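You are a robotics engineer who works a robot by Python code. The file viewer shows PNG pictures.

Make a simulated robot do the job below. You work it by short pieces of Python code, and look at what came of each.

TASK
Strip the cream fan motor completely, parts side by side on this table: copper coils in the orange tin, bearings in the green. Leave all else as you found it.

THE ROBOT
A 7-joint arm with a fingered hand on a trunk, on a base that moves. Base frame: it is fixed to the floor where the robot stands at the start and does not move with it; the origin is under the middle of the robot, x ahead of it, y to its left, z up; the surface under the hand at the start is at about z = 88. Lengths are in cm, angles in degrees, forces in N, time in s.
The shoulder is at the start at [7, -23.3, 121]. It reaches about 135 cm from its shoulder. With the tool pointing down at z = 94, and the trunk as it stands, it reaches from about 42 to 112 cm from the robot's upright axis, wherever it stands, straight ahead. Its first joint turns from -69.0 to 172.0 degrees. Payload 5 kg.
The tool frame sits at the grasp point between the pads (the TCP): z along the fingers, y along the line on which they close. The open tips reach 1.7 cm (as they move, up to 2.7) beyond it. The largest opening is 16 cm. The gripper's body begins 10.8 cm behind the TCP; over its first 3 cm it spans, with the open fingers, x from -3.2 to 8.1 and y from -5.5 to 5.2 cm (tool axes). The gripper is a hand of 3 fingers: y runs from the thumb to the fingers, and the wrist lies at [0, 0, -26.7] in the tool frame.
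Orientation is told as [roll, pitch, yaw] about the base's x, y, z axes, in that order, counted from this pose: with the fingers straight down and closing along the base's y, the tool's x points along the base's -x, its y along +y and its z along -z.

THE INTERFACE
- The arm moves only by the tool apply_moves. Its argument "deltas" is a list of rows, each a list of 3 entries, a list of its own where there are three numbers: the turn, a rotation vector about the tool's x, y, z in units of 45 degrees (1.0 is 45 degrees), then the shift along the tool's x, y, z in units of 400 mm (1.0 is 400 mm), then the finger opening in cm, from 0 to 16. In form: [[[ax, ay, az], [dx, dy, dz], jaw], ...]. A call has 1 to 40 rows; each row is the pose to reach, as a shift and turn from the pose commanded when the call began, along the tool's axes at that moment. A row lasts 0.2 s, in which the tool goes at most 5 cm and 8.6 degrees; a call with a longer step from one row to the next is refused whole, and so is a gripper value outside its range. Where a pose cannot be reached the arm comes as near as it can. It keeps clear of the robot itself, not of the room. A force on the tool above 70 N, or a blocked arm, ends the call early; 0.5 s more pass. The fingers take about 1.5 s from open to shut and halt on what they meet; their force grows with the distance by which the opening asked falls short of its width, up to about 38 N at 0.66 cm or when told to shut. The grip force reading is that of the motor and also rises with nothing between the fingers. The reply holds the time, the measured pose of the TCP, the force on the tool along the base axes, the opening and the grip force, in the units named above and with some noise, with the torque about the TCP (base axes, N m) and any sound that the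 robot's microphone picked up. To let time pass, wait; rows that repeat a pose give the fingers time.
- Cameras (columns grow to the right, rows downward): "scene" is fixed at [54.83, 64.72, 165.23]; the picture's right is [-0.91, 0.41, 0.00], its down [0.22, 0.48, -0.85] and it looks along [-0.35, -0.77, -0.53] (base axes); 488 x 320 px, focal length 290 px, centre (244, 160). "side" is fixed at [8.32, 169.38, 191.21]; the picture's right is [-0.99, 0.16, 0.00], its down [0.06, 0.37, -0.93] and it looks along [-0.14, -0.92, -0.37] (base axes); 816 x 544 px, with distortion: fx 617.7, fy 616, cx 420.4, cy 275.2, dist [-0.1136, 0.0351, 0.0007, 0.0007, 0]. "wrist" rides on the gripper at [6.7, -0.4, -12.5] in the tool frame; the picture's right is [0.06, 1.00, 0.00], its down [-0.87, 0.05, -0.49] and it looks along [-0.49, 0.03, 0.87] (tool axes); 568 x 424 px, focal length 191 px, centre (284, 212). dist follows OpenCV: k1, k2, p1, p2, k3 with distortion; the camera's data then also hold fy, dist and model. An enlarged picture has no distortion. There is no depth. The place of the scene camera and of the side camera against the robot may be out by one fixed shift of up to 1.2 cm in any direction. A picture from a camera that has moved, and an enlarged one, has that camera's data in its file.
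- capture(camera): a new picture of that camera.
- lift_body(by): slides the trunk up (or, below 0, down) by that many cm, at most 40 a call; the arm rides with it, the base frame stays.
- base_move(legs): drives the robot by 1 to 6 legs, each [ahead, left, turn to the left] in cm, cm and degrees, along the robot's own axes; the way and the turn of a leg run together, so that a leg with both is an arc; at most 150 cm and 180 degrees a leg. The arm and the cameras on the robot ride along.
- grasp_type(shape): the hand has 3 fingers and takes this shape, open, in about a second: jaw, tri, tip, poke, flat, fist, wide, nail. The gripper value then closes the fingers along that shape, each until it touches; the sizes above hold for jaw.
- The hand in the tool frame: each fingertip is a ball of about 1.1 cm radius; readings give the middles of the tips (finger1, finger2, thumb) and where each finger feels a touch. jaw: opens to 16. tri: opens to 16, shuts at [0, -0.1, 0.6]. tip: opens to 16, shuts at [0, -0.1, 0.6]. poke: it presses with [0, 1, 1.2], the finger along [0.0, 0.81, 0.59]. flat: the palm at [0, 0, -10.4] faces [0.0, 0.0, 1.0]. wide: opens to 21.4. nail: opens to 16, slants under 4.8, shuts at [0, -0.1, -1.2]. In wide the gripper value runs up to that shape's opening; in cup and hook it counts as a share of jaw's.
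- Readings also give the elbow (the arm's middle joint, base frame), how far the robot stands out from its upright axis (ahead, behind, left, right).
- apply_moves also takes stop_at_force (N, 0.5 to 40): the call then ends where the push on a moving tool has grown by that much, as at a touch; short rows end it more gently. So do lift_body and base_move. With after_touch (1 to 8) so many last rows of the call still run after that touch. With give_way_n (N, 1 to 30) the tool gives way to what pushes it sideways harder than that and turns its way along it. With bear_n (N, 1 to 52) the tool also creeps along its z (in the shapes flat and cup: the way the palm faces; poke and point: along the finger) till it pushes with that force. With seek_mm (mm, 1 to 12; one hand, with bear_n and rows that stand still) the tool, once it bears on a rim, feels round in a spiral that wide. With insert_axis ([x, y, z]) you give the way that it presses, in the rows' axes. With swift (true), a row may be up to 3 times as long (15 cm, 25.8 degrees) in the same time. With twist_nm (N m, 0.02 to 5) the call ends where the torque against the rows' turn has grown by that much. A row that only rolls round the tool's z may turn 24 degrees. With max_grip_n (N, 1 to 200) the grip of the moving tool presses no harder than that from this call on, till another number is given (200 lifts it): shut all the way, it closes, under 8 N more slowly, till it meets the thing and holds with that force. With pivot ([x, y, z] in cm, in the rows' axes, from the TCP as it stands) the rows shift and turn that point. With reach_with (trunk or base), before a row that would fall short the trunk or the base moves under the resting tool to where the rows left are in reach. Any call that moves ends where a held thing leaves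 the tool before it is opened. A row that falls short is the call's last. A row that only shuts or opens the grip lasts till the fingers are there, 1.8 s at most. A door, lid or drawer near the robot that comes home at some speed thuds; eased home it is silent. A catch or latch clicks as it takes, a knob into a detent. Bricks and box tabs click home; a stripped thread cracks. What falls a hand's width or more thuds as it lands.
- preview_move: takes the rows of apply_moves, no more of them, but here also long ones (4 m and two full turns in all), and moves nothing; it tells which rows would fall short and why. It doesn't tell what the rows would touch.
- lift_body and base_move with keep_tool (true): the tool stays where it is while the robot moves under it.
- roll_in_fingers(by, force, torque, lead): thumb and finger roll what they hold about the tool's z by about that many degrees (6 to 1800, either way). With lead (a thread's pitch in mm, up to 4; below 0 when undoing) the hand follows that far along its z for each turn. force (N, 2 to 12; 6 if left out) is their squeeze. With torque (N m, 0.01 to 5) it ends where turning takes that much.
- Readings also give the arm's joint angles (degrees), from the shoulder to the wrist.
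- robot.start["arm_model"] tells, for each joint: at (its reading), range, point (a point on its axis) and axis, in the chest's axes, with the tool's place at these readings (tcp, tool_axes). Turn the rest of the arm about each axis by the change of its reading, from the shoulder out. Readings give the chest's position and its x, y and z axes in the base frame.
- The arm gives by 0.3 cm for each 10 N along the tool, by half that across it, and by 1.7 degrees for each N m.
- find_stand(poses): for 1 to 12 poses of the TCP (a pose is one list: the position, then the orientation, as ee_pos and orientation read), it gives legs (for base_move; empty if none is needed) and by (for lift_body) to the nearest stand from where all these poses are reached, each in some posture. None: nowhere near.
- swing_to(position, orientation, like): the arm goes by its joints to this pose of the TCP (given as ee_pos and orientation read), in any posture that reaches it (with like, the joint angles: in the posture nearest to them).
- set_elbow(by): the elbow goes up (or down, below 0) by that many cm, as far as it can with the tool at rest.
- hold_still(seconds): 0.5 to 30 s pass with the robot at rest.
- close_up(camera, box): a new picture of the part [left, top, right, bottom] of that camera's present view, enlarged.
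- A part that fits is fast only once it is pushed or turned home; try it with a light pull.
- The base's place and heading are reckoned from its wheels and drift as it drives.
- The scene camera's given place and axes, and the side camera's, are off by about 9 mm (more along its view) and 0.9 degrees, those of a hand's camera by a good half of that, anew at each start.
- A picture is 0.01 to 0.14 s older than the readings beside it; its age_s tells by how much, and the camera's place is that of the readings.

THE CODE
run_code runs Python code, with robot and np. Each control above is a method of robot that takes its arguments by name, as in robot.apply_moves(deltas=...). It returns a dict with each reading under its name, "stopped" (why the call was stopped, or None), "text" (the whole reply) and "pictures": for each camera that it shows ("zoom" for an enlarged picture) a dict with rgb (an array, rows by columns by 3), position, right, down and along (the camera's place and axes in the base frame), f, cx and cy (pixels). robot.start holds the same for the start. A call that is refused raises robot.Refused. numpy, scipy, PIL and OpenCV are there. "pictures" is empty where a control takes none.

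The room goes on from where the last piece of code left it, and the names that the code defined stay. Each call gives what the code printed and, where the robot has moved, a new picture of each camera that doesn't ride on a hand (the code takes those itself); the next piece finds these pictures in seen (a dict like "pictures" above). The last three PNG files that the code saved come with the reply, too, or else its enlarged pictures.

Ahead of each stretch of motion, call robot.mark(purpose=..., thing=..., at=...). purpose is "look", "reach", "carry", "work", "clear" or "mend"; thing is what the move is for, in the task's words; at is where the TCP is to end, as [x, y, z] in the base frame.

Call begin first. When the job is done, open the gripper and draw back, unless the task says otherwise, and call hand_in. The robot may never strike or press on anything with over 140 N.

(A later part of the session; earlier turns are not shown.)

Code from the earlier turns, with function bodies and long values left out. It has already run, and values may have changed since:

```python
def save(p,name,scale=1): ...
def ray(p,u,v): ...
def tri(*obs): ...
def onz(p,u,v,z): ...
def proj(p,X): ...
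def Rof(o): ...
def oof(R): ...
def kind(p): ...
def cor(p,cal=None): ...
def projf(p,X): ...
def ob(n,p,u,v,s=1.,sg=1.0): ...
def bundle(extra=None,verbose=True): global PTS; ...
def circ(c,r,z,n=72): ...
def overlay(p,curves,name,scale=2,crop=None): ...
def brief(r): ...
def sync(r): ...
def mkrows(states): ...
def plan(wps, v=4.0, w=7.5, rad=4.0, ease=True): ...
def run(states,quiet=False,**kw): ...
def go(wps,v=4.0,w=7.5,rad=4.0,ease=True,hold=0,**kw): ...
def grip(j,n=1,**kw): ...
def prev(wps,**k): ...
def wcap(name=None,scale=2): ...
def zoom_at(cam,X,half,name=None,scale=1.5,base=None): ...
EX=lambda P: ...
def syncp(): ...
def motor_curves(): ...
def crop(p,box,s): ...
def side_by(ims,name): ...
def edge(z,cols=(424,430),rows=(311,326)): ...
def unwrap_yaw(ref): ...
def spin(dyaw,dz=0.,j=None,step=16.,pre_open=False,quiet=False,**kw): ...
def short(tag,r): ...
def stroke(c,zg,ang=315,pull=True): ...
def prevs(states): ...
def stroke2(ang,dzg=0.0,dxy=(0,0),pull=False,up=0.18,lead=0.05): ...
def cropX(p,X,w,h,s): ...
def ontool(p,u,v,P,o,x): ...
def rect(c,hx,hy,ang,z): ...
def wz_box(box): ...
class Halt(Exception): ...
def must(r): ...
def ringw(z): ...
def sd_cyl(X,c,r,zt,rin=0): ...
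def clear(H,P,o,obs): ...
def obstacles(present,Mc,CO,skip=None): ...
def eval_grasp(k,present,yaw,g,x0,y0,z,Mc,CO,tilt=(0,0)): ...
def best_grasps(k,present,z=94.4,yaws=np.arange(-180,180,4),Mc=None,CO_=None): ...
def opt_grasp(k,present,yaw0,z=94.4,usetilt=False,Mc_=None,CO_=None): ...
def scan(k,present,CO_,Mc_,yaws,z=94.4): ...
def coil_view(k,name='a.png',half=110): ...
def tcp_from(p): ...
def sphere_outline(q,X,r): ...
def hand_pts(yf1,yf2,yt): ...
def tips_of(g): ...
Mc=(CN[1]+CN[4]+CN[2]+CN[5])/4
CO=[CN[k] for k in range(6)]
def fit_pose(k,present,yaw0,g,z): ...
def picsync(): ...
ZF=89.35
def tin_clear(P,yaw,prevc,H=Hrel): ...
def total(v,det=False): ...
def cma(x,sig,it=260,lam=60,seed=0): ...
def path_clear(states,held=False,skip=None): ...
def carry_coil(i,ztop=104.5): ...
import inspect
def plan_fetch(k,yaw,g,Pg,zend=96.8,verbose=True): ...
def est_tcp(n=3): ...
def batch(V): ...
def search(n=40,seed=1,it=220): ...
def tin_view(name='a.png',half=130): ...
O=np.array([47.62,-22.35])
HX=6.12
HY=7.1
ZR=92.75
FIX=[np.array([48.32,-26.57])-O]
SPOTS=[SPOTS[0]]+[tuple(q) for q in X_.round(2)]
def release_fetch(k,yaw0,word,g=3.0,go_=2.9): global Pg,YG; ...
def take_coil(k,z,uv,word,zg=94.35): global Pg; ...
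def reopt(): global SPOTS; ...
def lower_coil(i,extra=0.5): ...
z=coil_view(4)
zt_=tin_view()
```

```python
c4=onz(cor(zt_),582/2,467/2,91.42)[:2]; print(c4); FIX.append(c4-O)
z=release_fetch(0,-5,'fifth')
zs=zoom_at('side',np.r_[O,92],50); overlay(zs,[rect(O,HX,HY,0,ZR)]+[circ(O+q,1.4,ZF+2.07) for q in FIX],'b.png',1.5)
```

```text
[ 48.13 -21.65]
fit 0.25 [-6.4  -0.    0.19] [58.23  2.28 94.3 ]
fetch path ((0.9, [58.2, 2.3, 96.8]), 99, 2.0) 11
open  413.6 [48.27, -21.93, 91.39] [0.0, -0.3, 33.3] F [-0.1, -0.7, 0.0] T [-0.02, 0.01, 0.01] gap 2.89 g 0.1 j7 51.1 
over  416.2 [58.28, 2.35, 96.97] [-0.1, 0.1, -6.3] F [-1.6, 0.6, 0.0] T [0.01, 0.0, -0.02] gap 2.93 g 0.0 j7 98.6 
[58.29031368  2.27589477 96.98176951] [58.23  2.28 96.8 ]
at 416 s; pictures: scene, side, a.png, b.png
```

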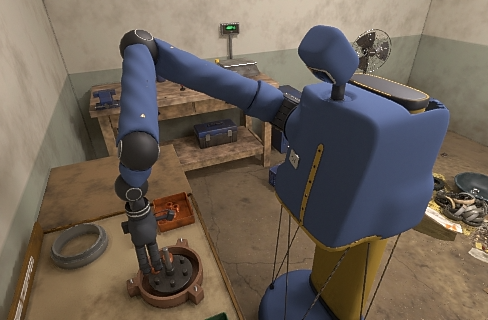

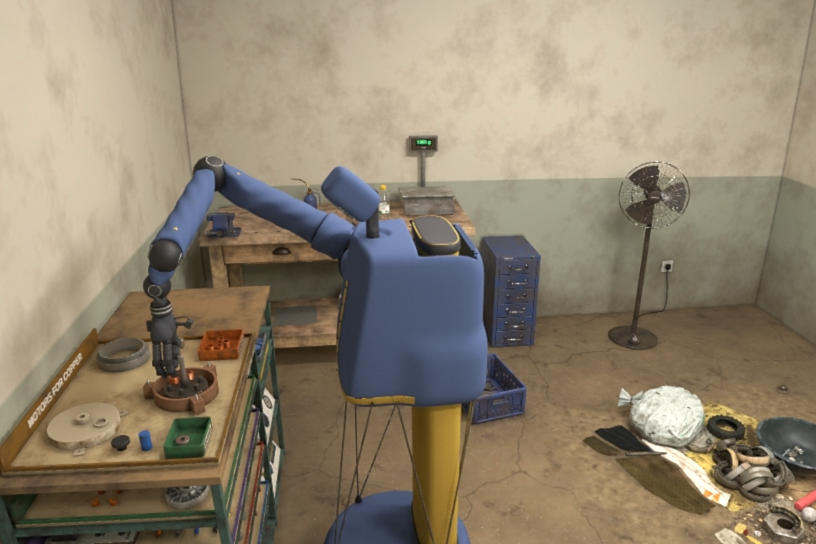

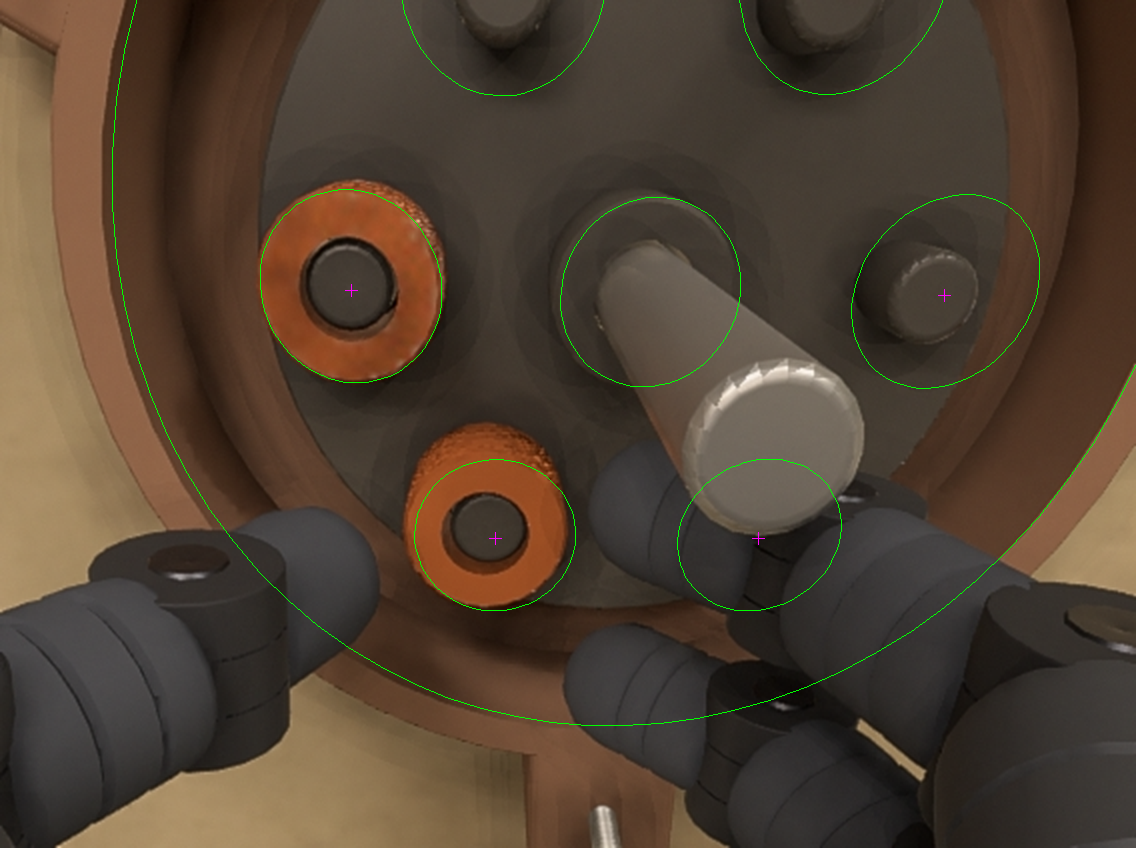

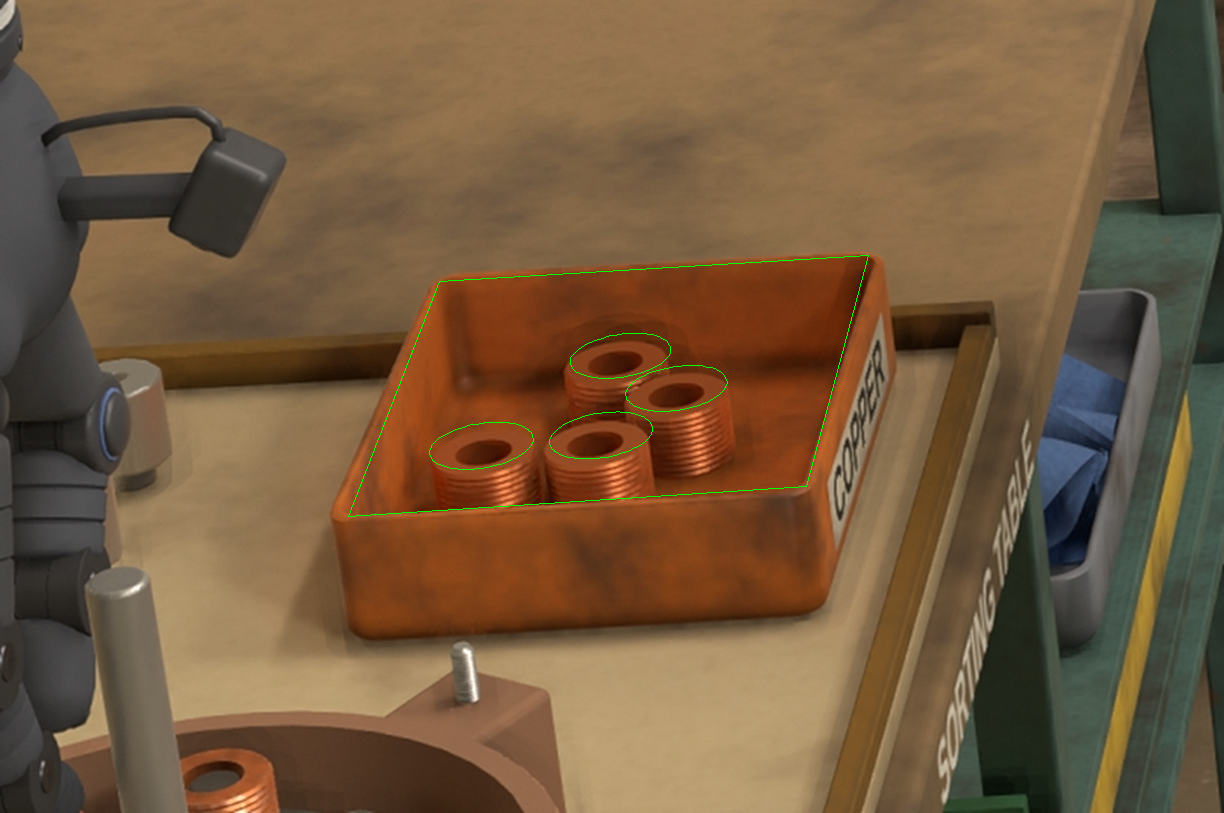

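```python
try: take_coil(0,z,(486,532),'fifth',zg=94.25)
except Halt as e: print('HALT',e)
z=coil_view(0); zs=zoom_at('side',np.r_[Mc,94],50,name='c.png')
```

```text
seen [58.15  2.32] d [-0.1  -0.15]
down  417.6 [58.13, 2.36, 94.24] [-0.1, 0.1, -6.5] F [-0.3, -0.6, -0.4] T [-0.05, 0.02, 0.02] gap 2.93 g 0.1 j7 98.9 
None
tcp [58.24  2.28 94.24] err [ 0.08  0.1  -0.01]
grip  418.9 [58.17, 2.37, 94.27] [-0.1, 0.2, -6.3] F [0.5, -0.7, 0.5] T [0.04, -0.02, 0.0] gap 1.78 g 7.4 j7 98.8 
[[1.08, 1.1, 0.61], [-0.87, 1.38, 0.71], [-0.11, -1.11, 0.54]] [[1.46, 2.07, 0.56], [-1.5, 1.98, 0.73], [0.05, -2.1, 0.46]]
lift  420.5 [58.36, 2.24, 97.49] [0.0, 0.2, -6.3] F [-0.2, -0.3, -0.4] T [0.02, -0.03, -0.01] gap 1.73 g 6.9 j7 98.3 
[[1.04, 1.16, 0.58], [-0.92, 1.51, 0.53], [-0.25, -1.07, 0.5]]
at 421 s; pictures: scene, side, a.png, c.png
```

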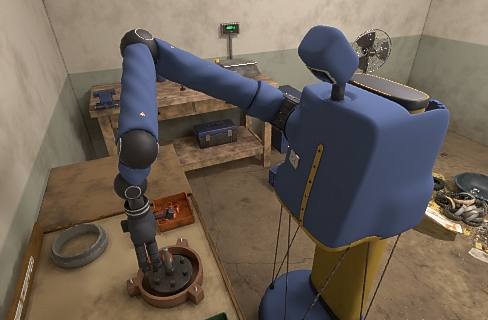

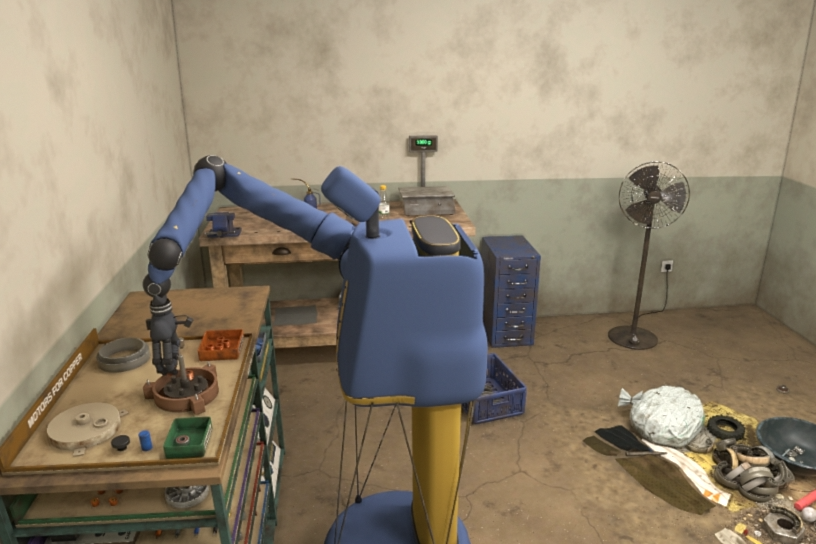

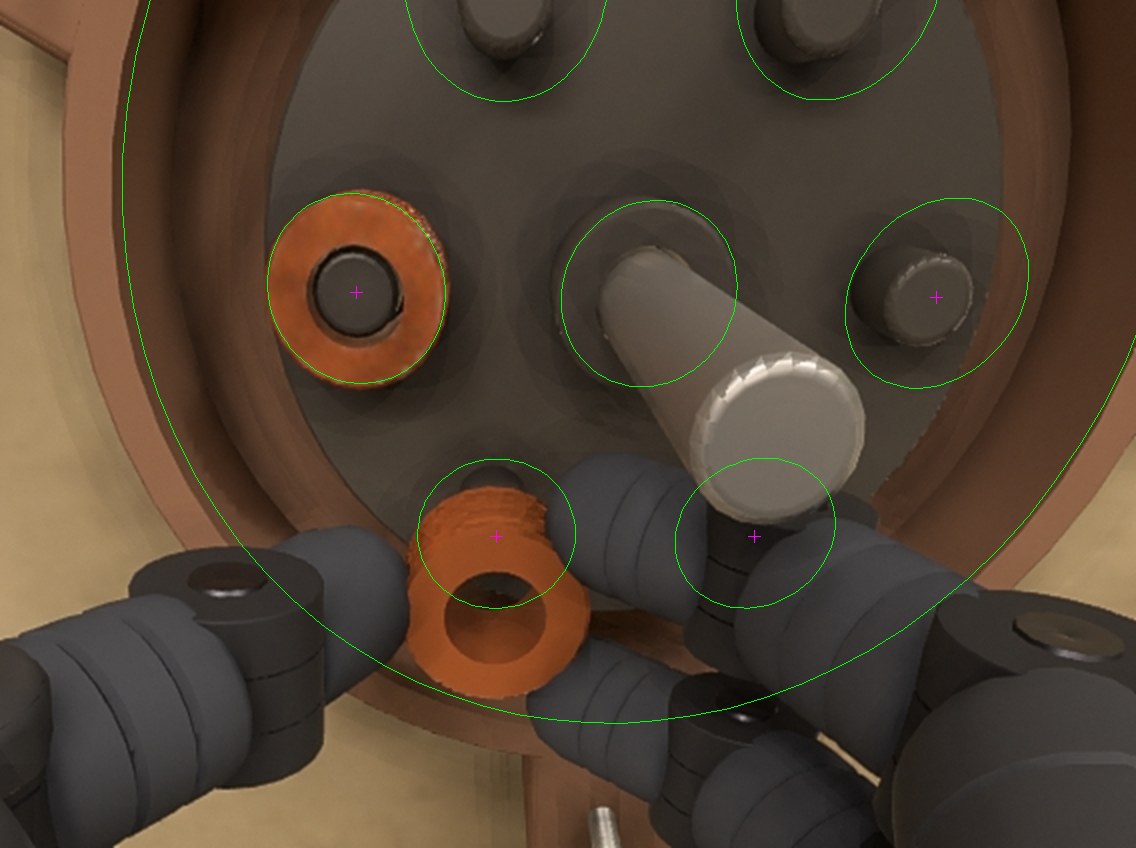

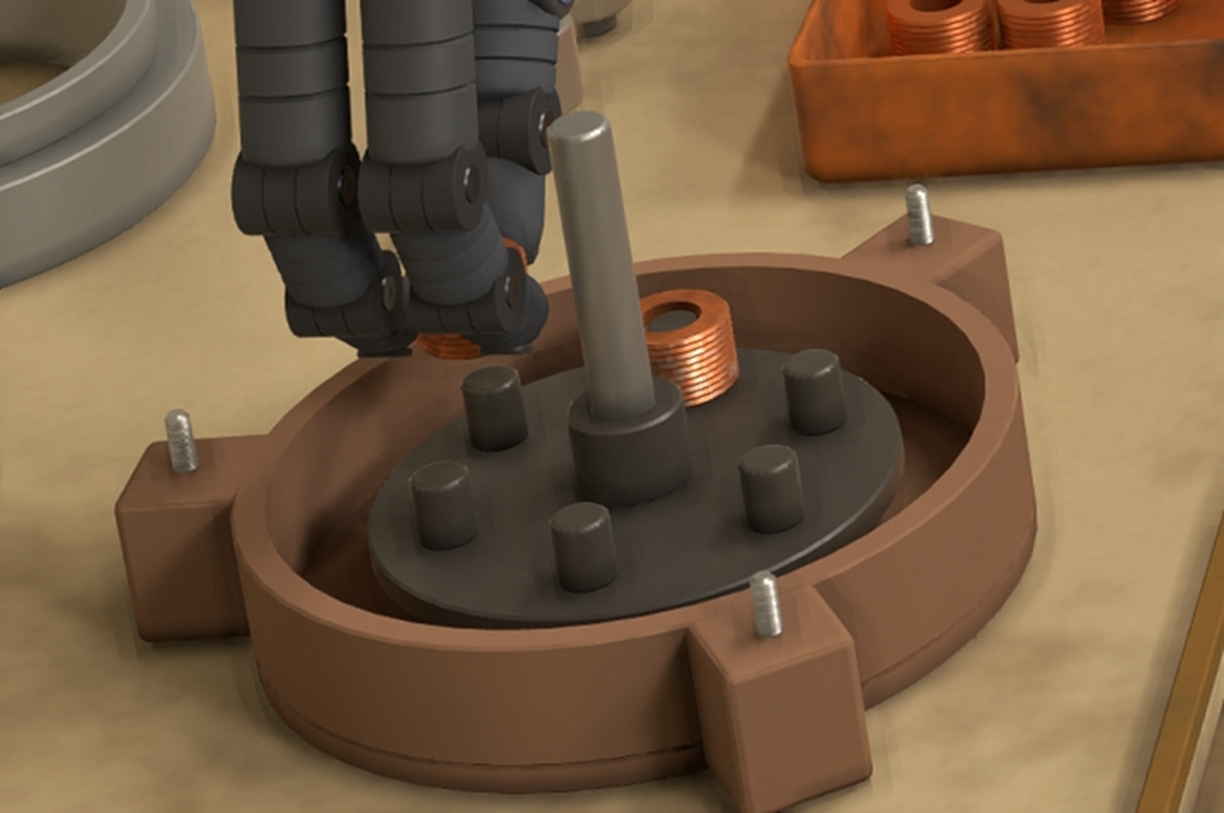

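```python
reopt()
P=carry_coil(4)
zt_=tin_view()
zs=zoom_at('side',np.r_[O,92],50,name='c.png')
```

```text
[0.07] [[-3.69, 0.15, -12.27, 0.0], [0.82, 4.55, 99.52, 0.19]] [[0.39 0.39]]
path 102 (0.76, [57.9, 0.2, 101.3]) (0.44, [43.9, -22.2, 94.0])
over  423.5 [44.06, -22.04, 94.16] [0.0, -0.2, -12.3] F [0.5, -1.1, -0.7] T [-0.03, 0.03, -0.04] gap 1.82 g 7.7 j7 100.7 
tcp [ 44.02 -22.03  94.22] [ 43.93 -22.2   94.  ]
at 423 s; pictures: scene, side, a.png, c.png
```

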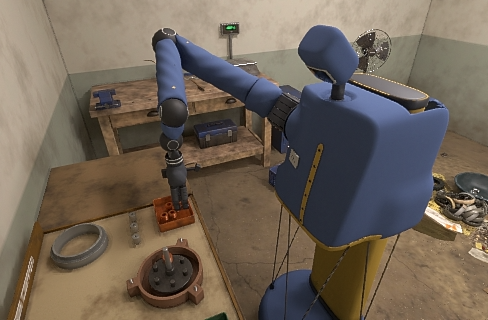

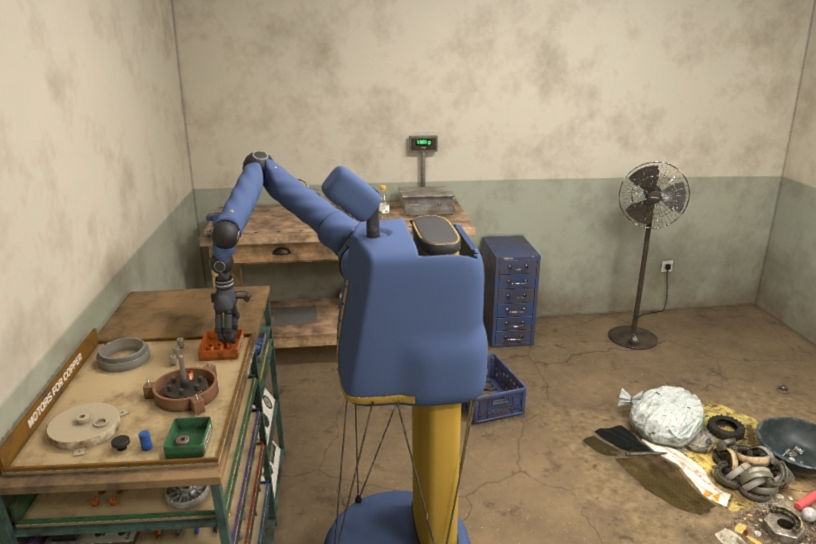

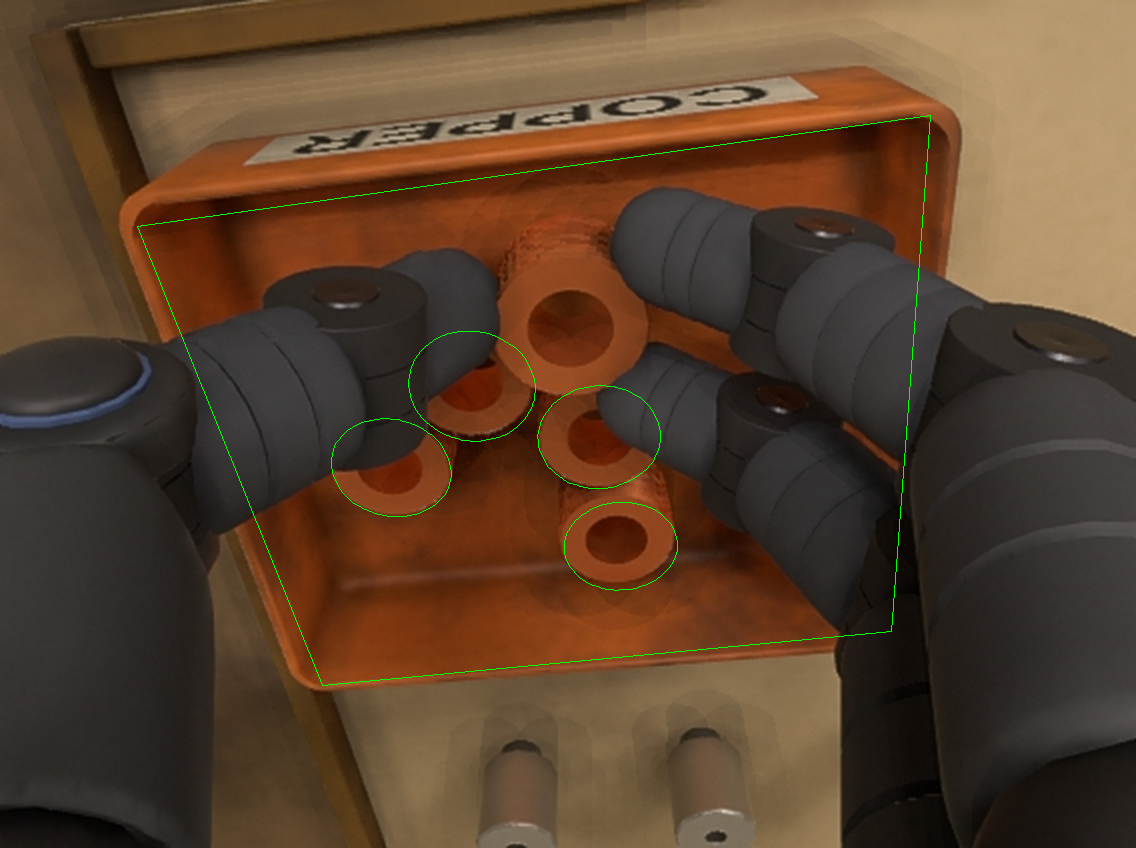

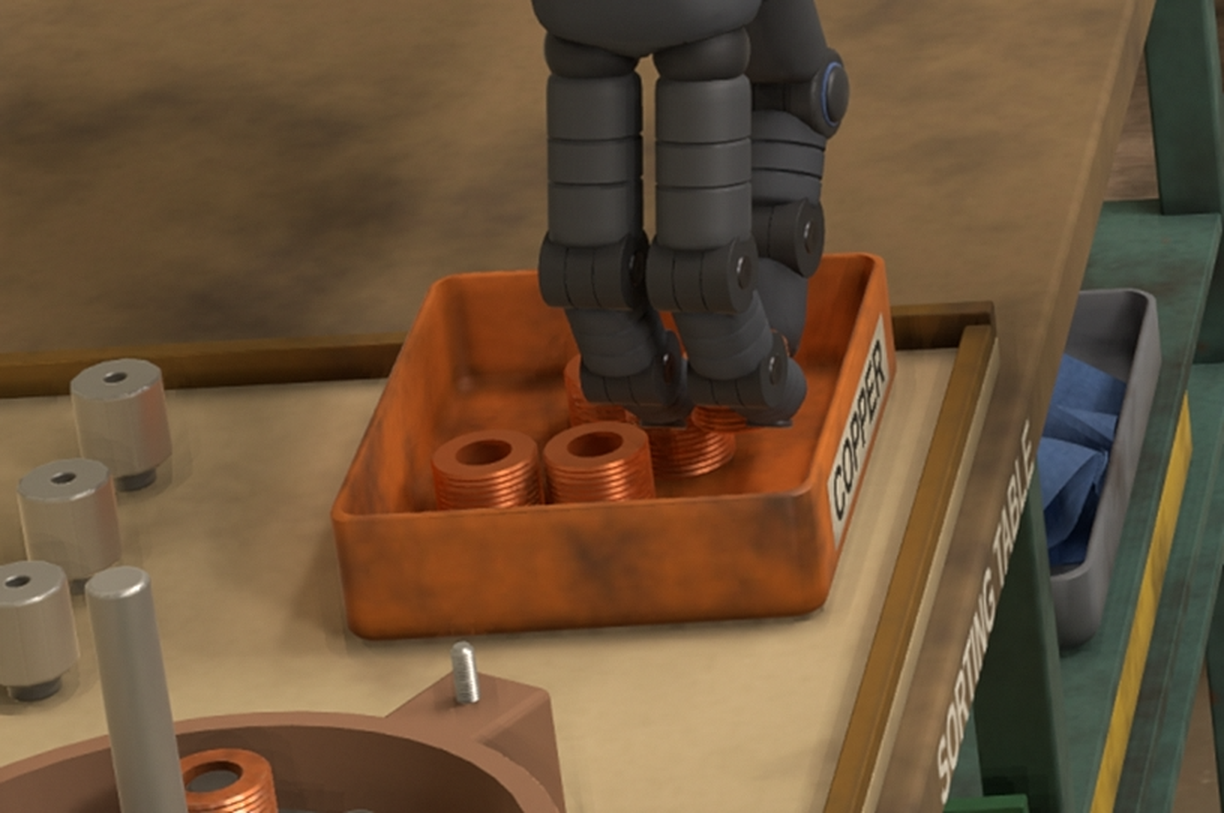

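```python
r=lower_coil(4)
zt_=tin_view()
zs=zoom_at('side',np.r_[O,92],50,name='c.png')
```

```text
down stop 425.4 [43.94, -22.08, 91.53] [0.0, -0.2, -12.3] F [0.3, -0.3, -0.6] T [-0.01, -0.02, 0.02] gap 1.8 g 8.1 j7 100.6 
stopped in row 6: the force on the tool changed by as much as was asked; the commanded pose now lies on the row's line, as far along as the tool got [[0.97, 1.21, 0.51], [-0.83, 1.46, 0.64], [-0.12, -1.11, 0.5]]
tcp [ 43.94 -22.08  91.4 ] [ 43.94 -22.08  91.53]
at 425 s; pictures: scene, side, a.png, c.png
```

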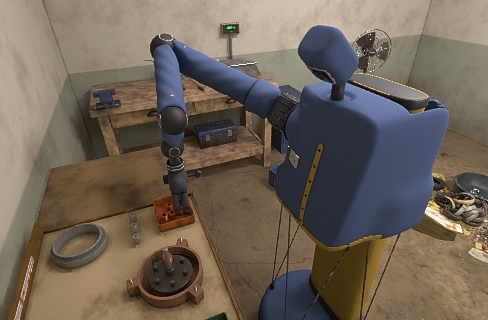

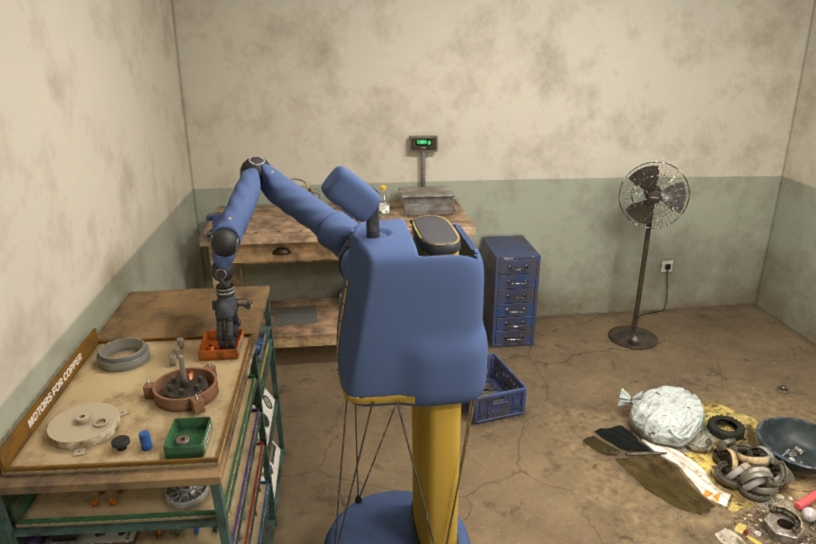

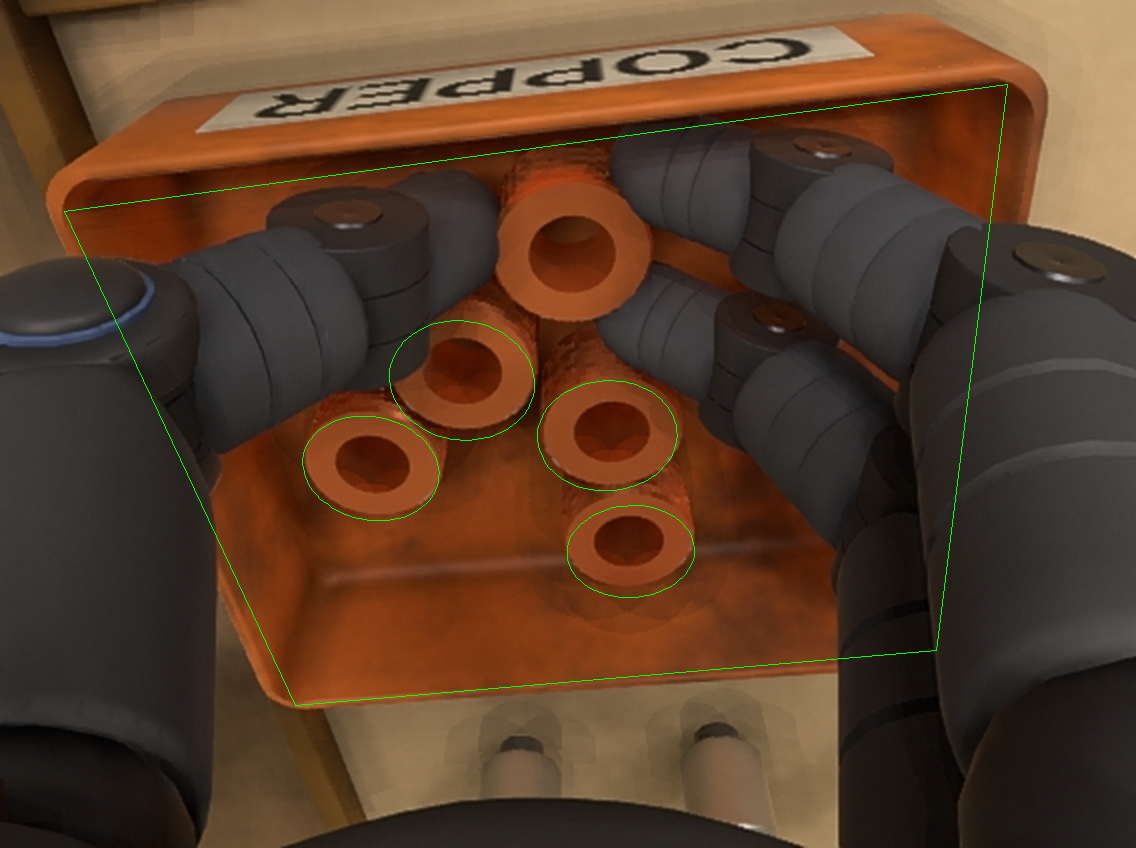

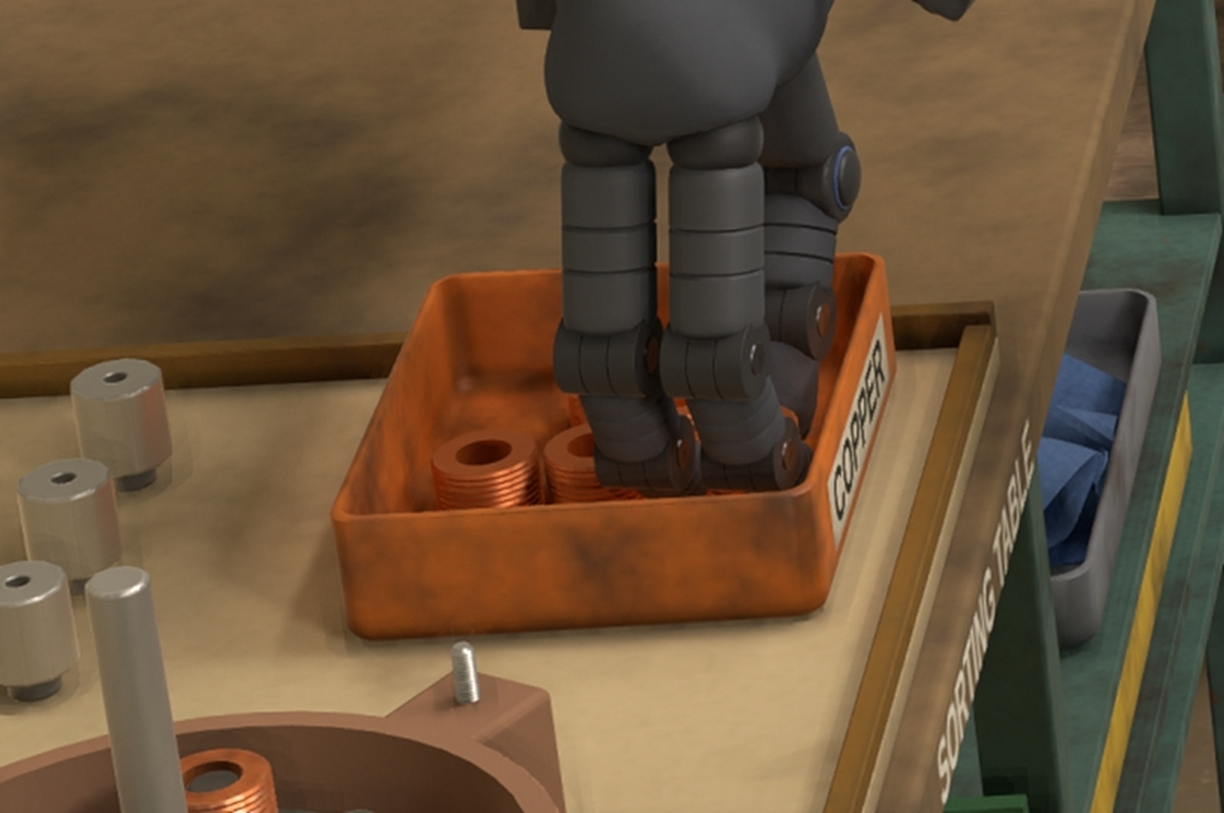

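```python
c5=onz(cor(zt_),573/2,251/2,91.42)[:2]; print(c5); FIX.append(c5-O)
for y in (50,62,75,90,100,110): print(y,[fit_pose(5,{5},y,g,94.3) for g in (3.0,)])
reopt()
```

```text
[ 43.9  -21.79]
50 [(0.24, array([ 6.255e+01, -4.000e-02,  1.800e-01]), array([54.25,  0.26, 94.3 ]))]
62 [(0.24, array([ 6.267e+01, -3.000e-02,  1.900e-01]), array([54.26,  0.27, 94.3 ]))]
75 [(0.24, array([ 6.255e+01, -4.000e-02,  1.800e-01]), array([54.25,  0.26, 94.3 ]))]
90 [(0.22, array([101.56,  -0.13,   0.15]), array([54.29,  0.28, 94.3 ]))]
100 [(0.22, array([101.56,  -0.13,   0.15]), array([54.29,  0.28, 94.3 ]))]
110 [(0.22, array([101.56,  -0.13,   0.15]), array([54.29,  0.28, 94.3 ]))]
[0.15] [[0.9, 4.44, 97.05, 0.37]] [[0.38]]
at 425 s; pictures: none, as the robot has not moved
```

```python
z=release_fetch(5,100,'sixth')
zs=zoom_at('side',np.r_[O,92],50); overlay(zs,[rect(O,HX,HY,0,ZR)]+[circ(O+q,1.4,ZF+2.07) for q in FIX],'b.png',1.5)
```

```text
fit 0.22 [101.56  -0.13   0.15] [54.29  0.28 94.3 ]
fetch path ((1.33, [54.3, 0.3, 96.8]), 99, 0.0) 18
open  426.8 [43.93, -22.07, 91.57] [0.0, -0.2, -12.3] F [-0.6, 0.6, -0.2] T [0.03, -0.01, -0.01] gap 2.72 g 0.1 j7 100.6 
over  431.0 [54.06, 0.15, 96.64] [0.2, -0.3, 101.4] F [0.6, 0.3, 0.1] T [0.01, 0.0, -0.03] gap 2.85 g 0.1 j7 -5.0 
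[5.41922690e+01 7.69558874e-03 9.67439469e+01] [54.29  0.28 96.8 ]
at 431 s; pictures: scene, side, a.png, b.png
```

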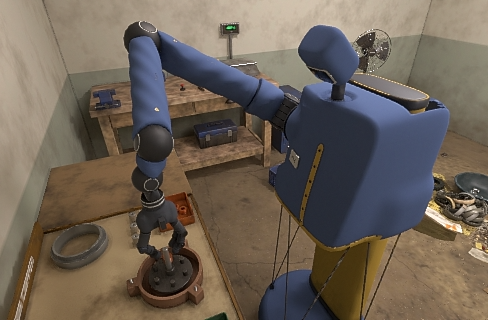

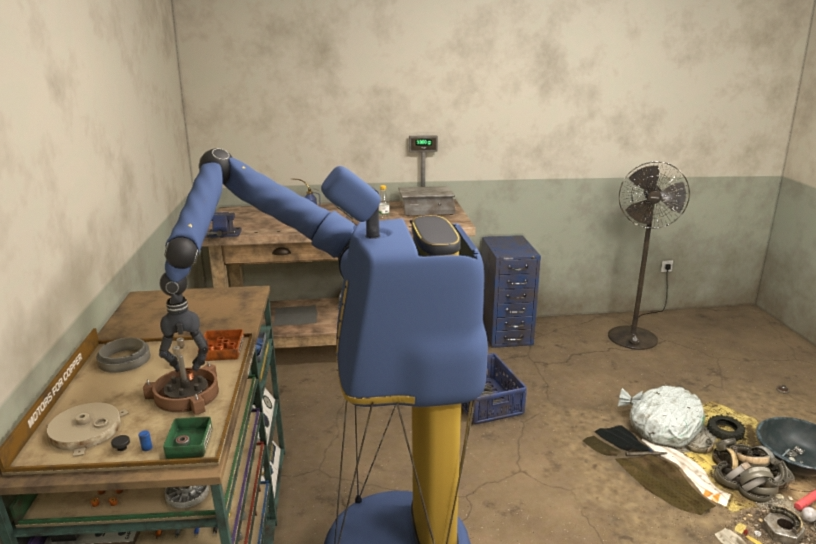

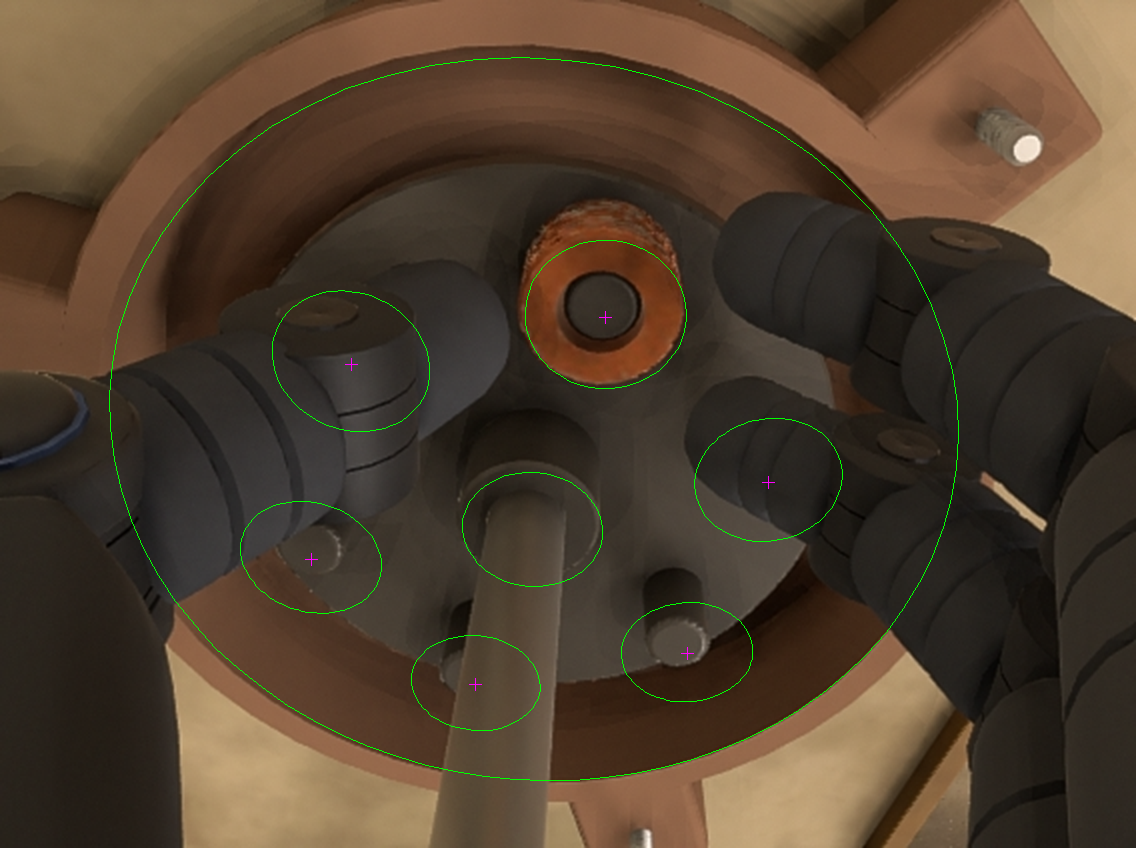

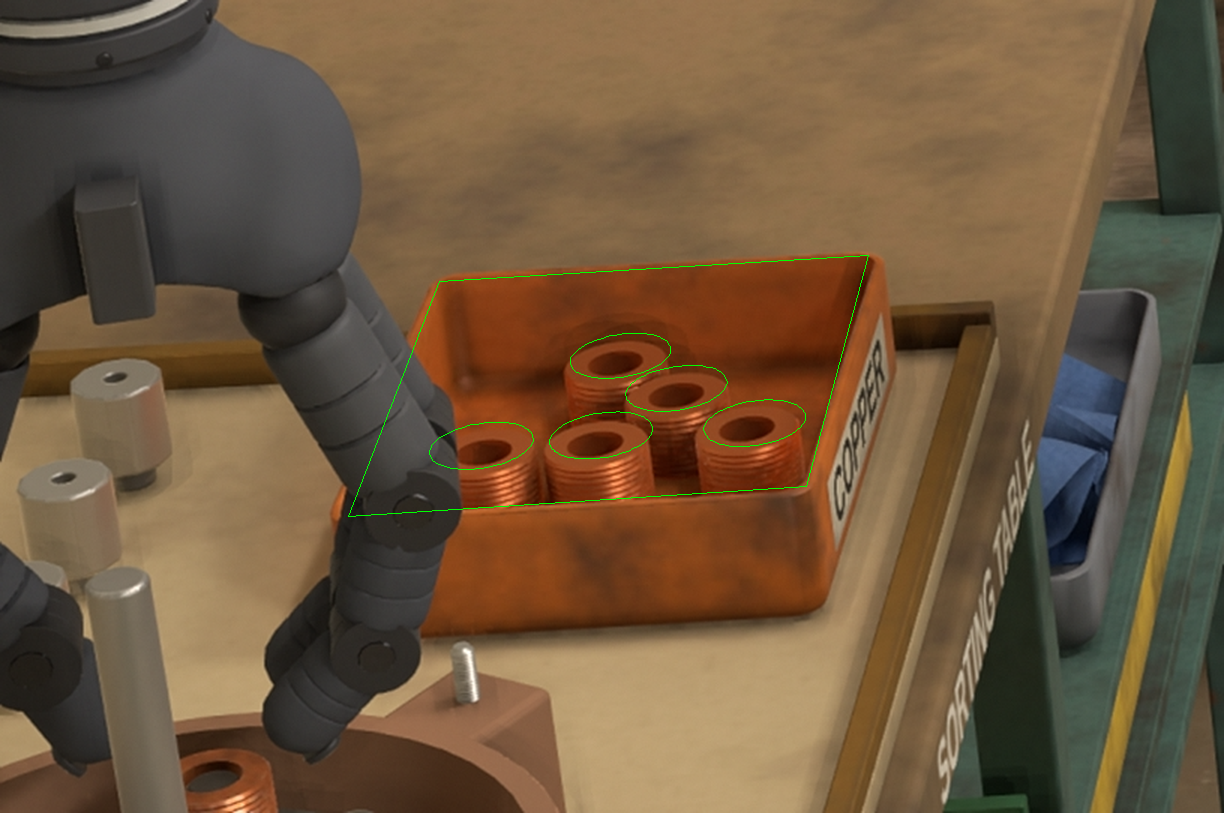

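```python
try: take_coil(5,z,(603,311),'sixth',zg=94.3)
except Halt as e: print('HALT',e)
z=coil_view(5); zs=zoom_at('side',np.r_[Mc,94],50,name='c.png')
```

```text
seen [54.18  0.3 ] d [ 0.07 -0.08]
down  432.4 [54.41, 0.37, 94.36] [0.2, -0.4, 101.3] F [-0.5, -0.7, 0.9] T [0.02, 0.03, 0.02] gap 2.85 g 0.1 j7 -4.9 
None
tcp [54.35  0.15 94.25] err [ 0.01 -0.07 -0.05]
grip  433.7 [54.4, 0.36, 94.37] [0.2, -0.4, 101.3] F [0.8, -0.1, 0.1] T [-0.03, 0.02, 0.03] gap 1.69 g 7.2 j7 -4.9 
[[0.77, 1.12, 0.59], [-0.92, 1.37, 0.6], [0.08, -1.1, 0.53]] [[1.5, 1.68, 0.57], [-1.55, 1.96, 0.72], [-0.02, -1.98, 0.5]]
lift  435.3 [54.38, 0.17, 97.4] [0.1, -0.4, 101.3] F [-0.4, -0.2, -0.1] T [0.01, -0.04, 0.02] gap 1.64 g 6.2 j7 -5.2 
[[0.89, 1.13, 0.54], [-0.99, 1.33, 0.61], [0.11, -1.12, 0.48]]
at 435 s; pictures: scene, side, a.png, c.png
```

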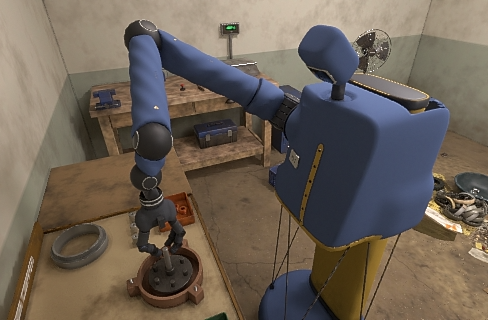

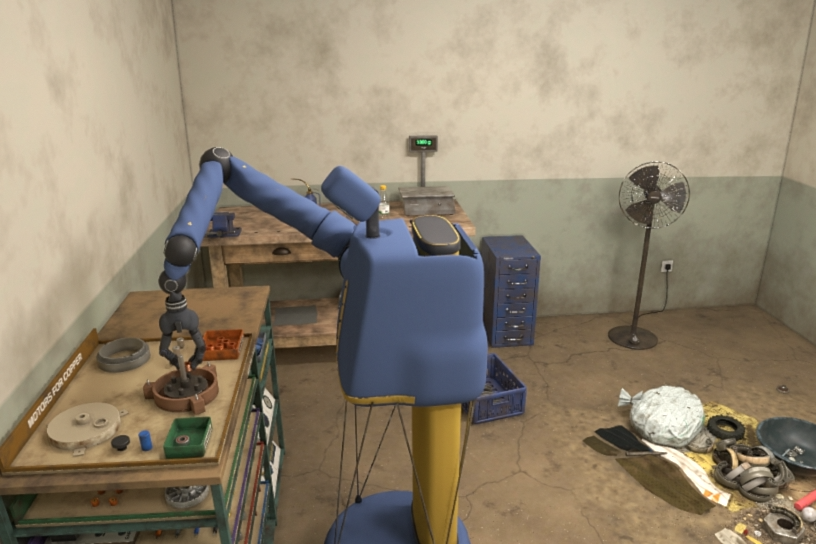

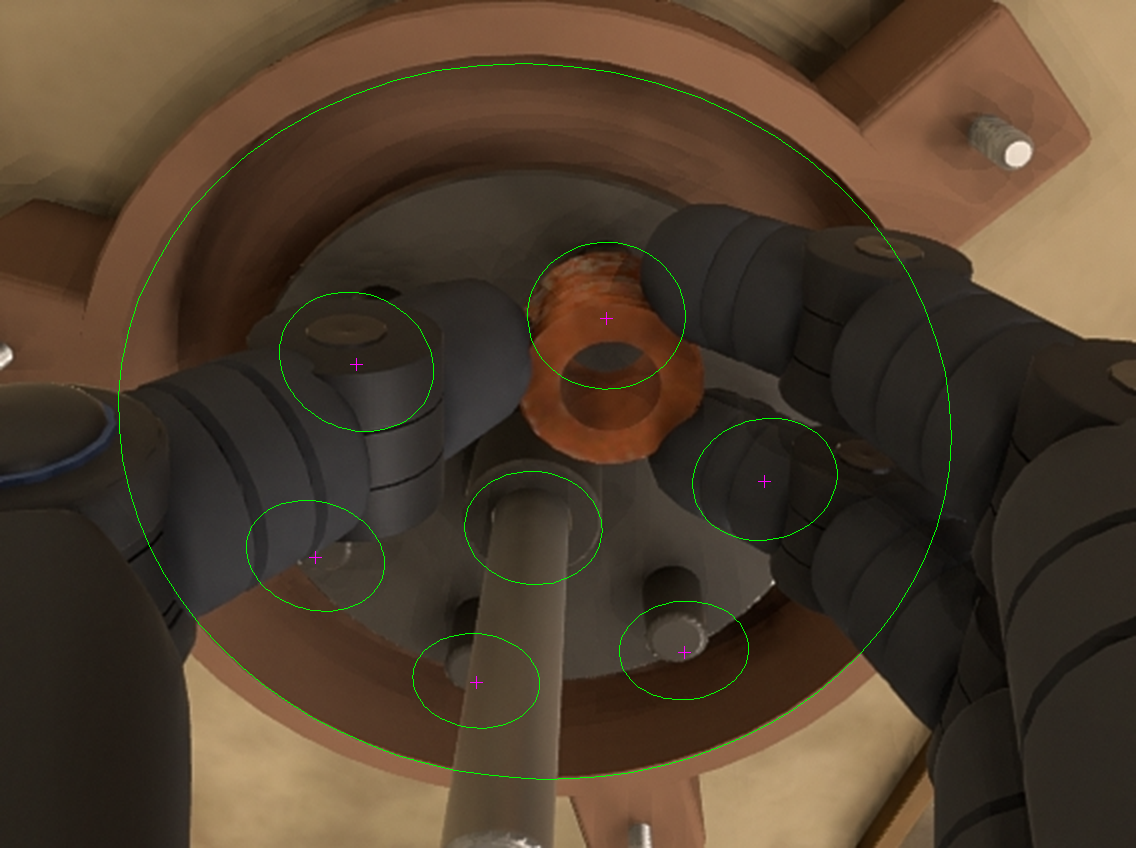

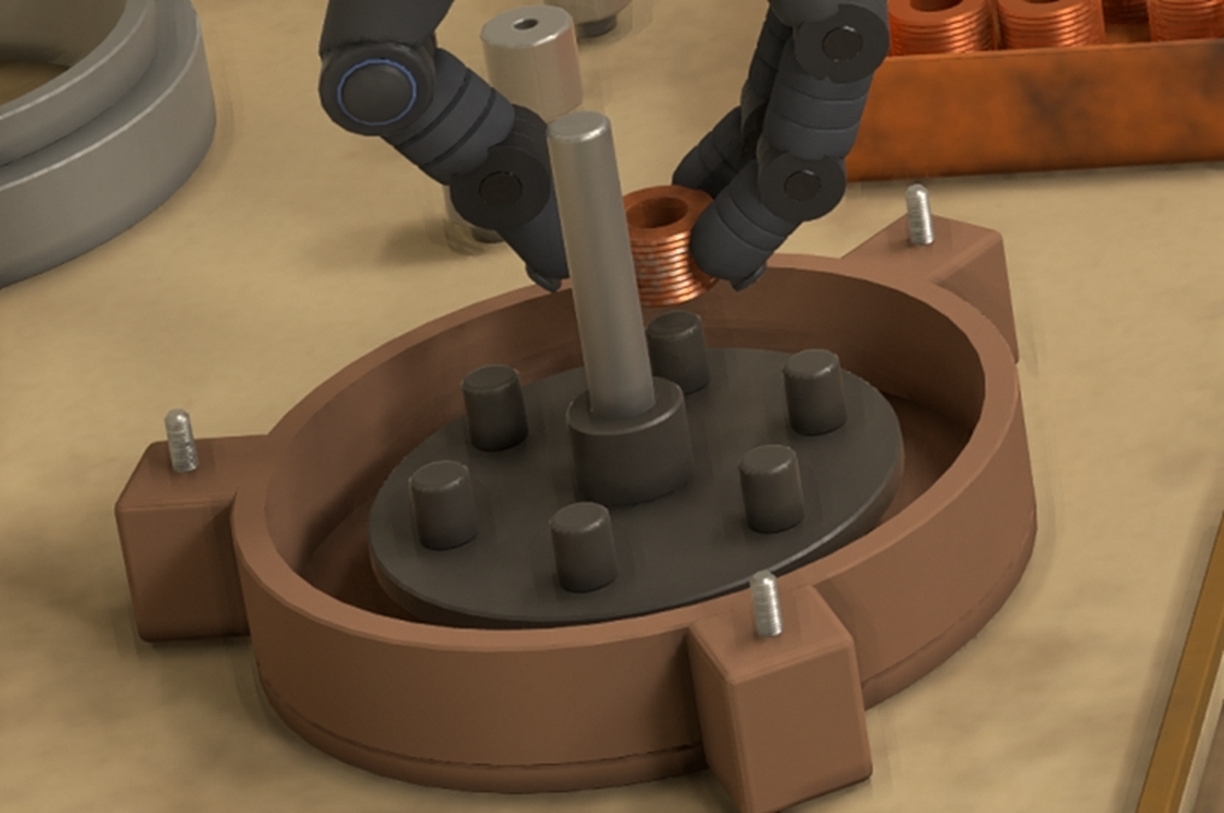

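```python
print(SPOTS[5])
P=carry_coil(5)
zt_=tin_view()
zs=zoom_at('side',np.r_[O,92],50,name='c.png')
```

```text
(np.float64(0.9), np.float64(4.44), np.float64(97.05), np.float64(0.37))
path 100 (0.85, [48.5, -17.9, 94.8]) (0.46, [48.5, -17.9, 94.0])
over  437.7 [48.44, -18.16, 93.93] [0.3, 0.0, 96.9] F [-0.4, -0.1, -0.6] T [-0.02, 0.02, 0.01] gap 1.61 g 9.9 j7 -8.7 
tcp [ 48.35 -18.12  93.89] [ 48.52 -17.91  94.  ]
at 438 s; pictures: scene, side, a.png, c.png
```

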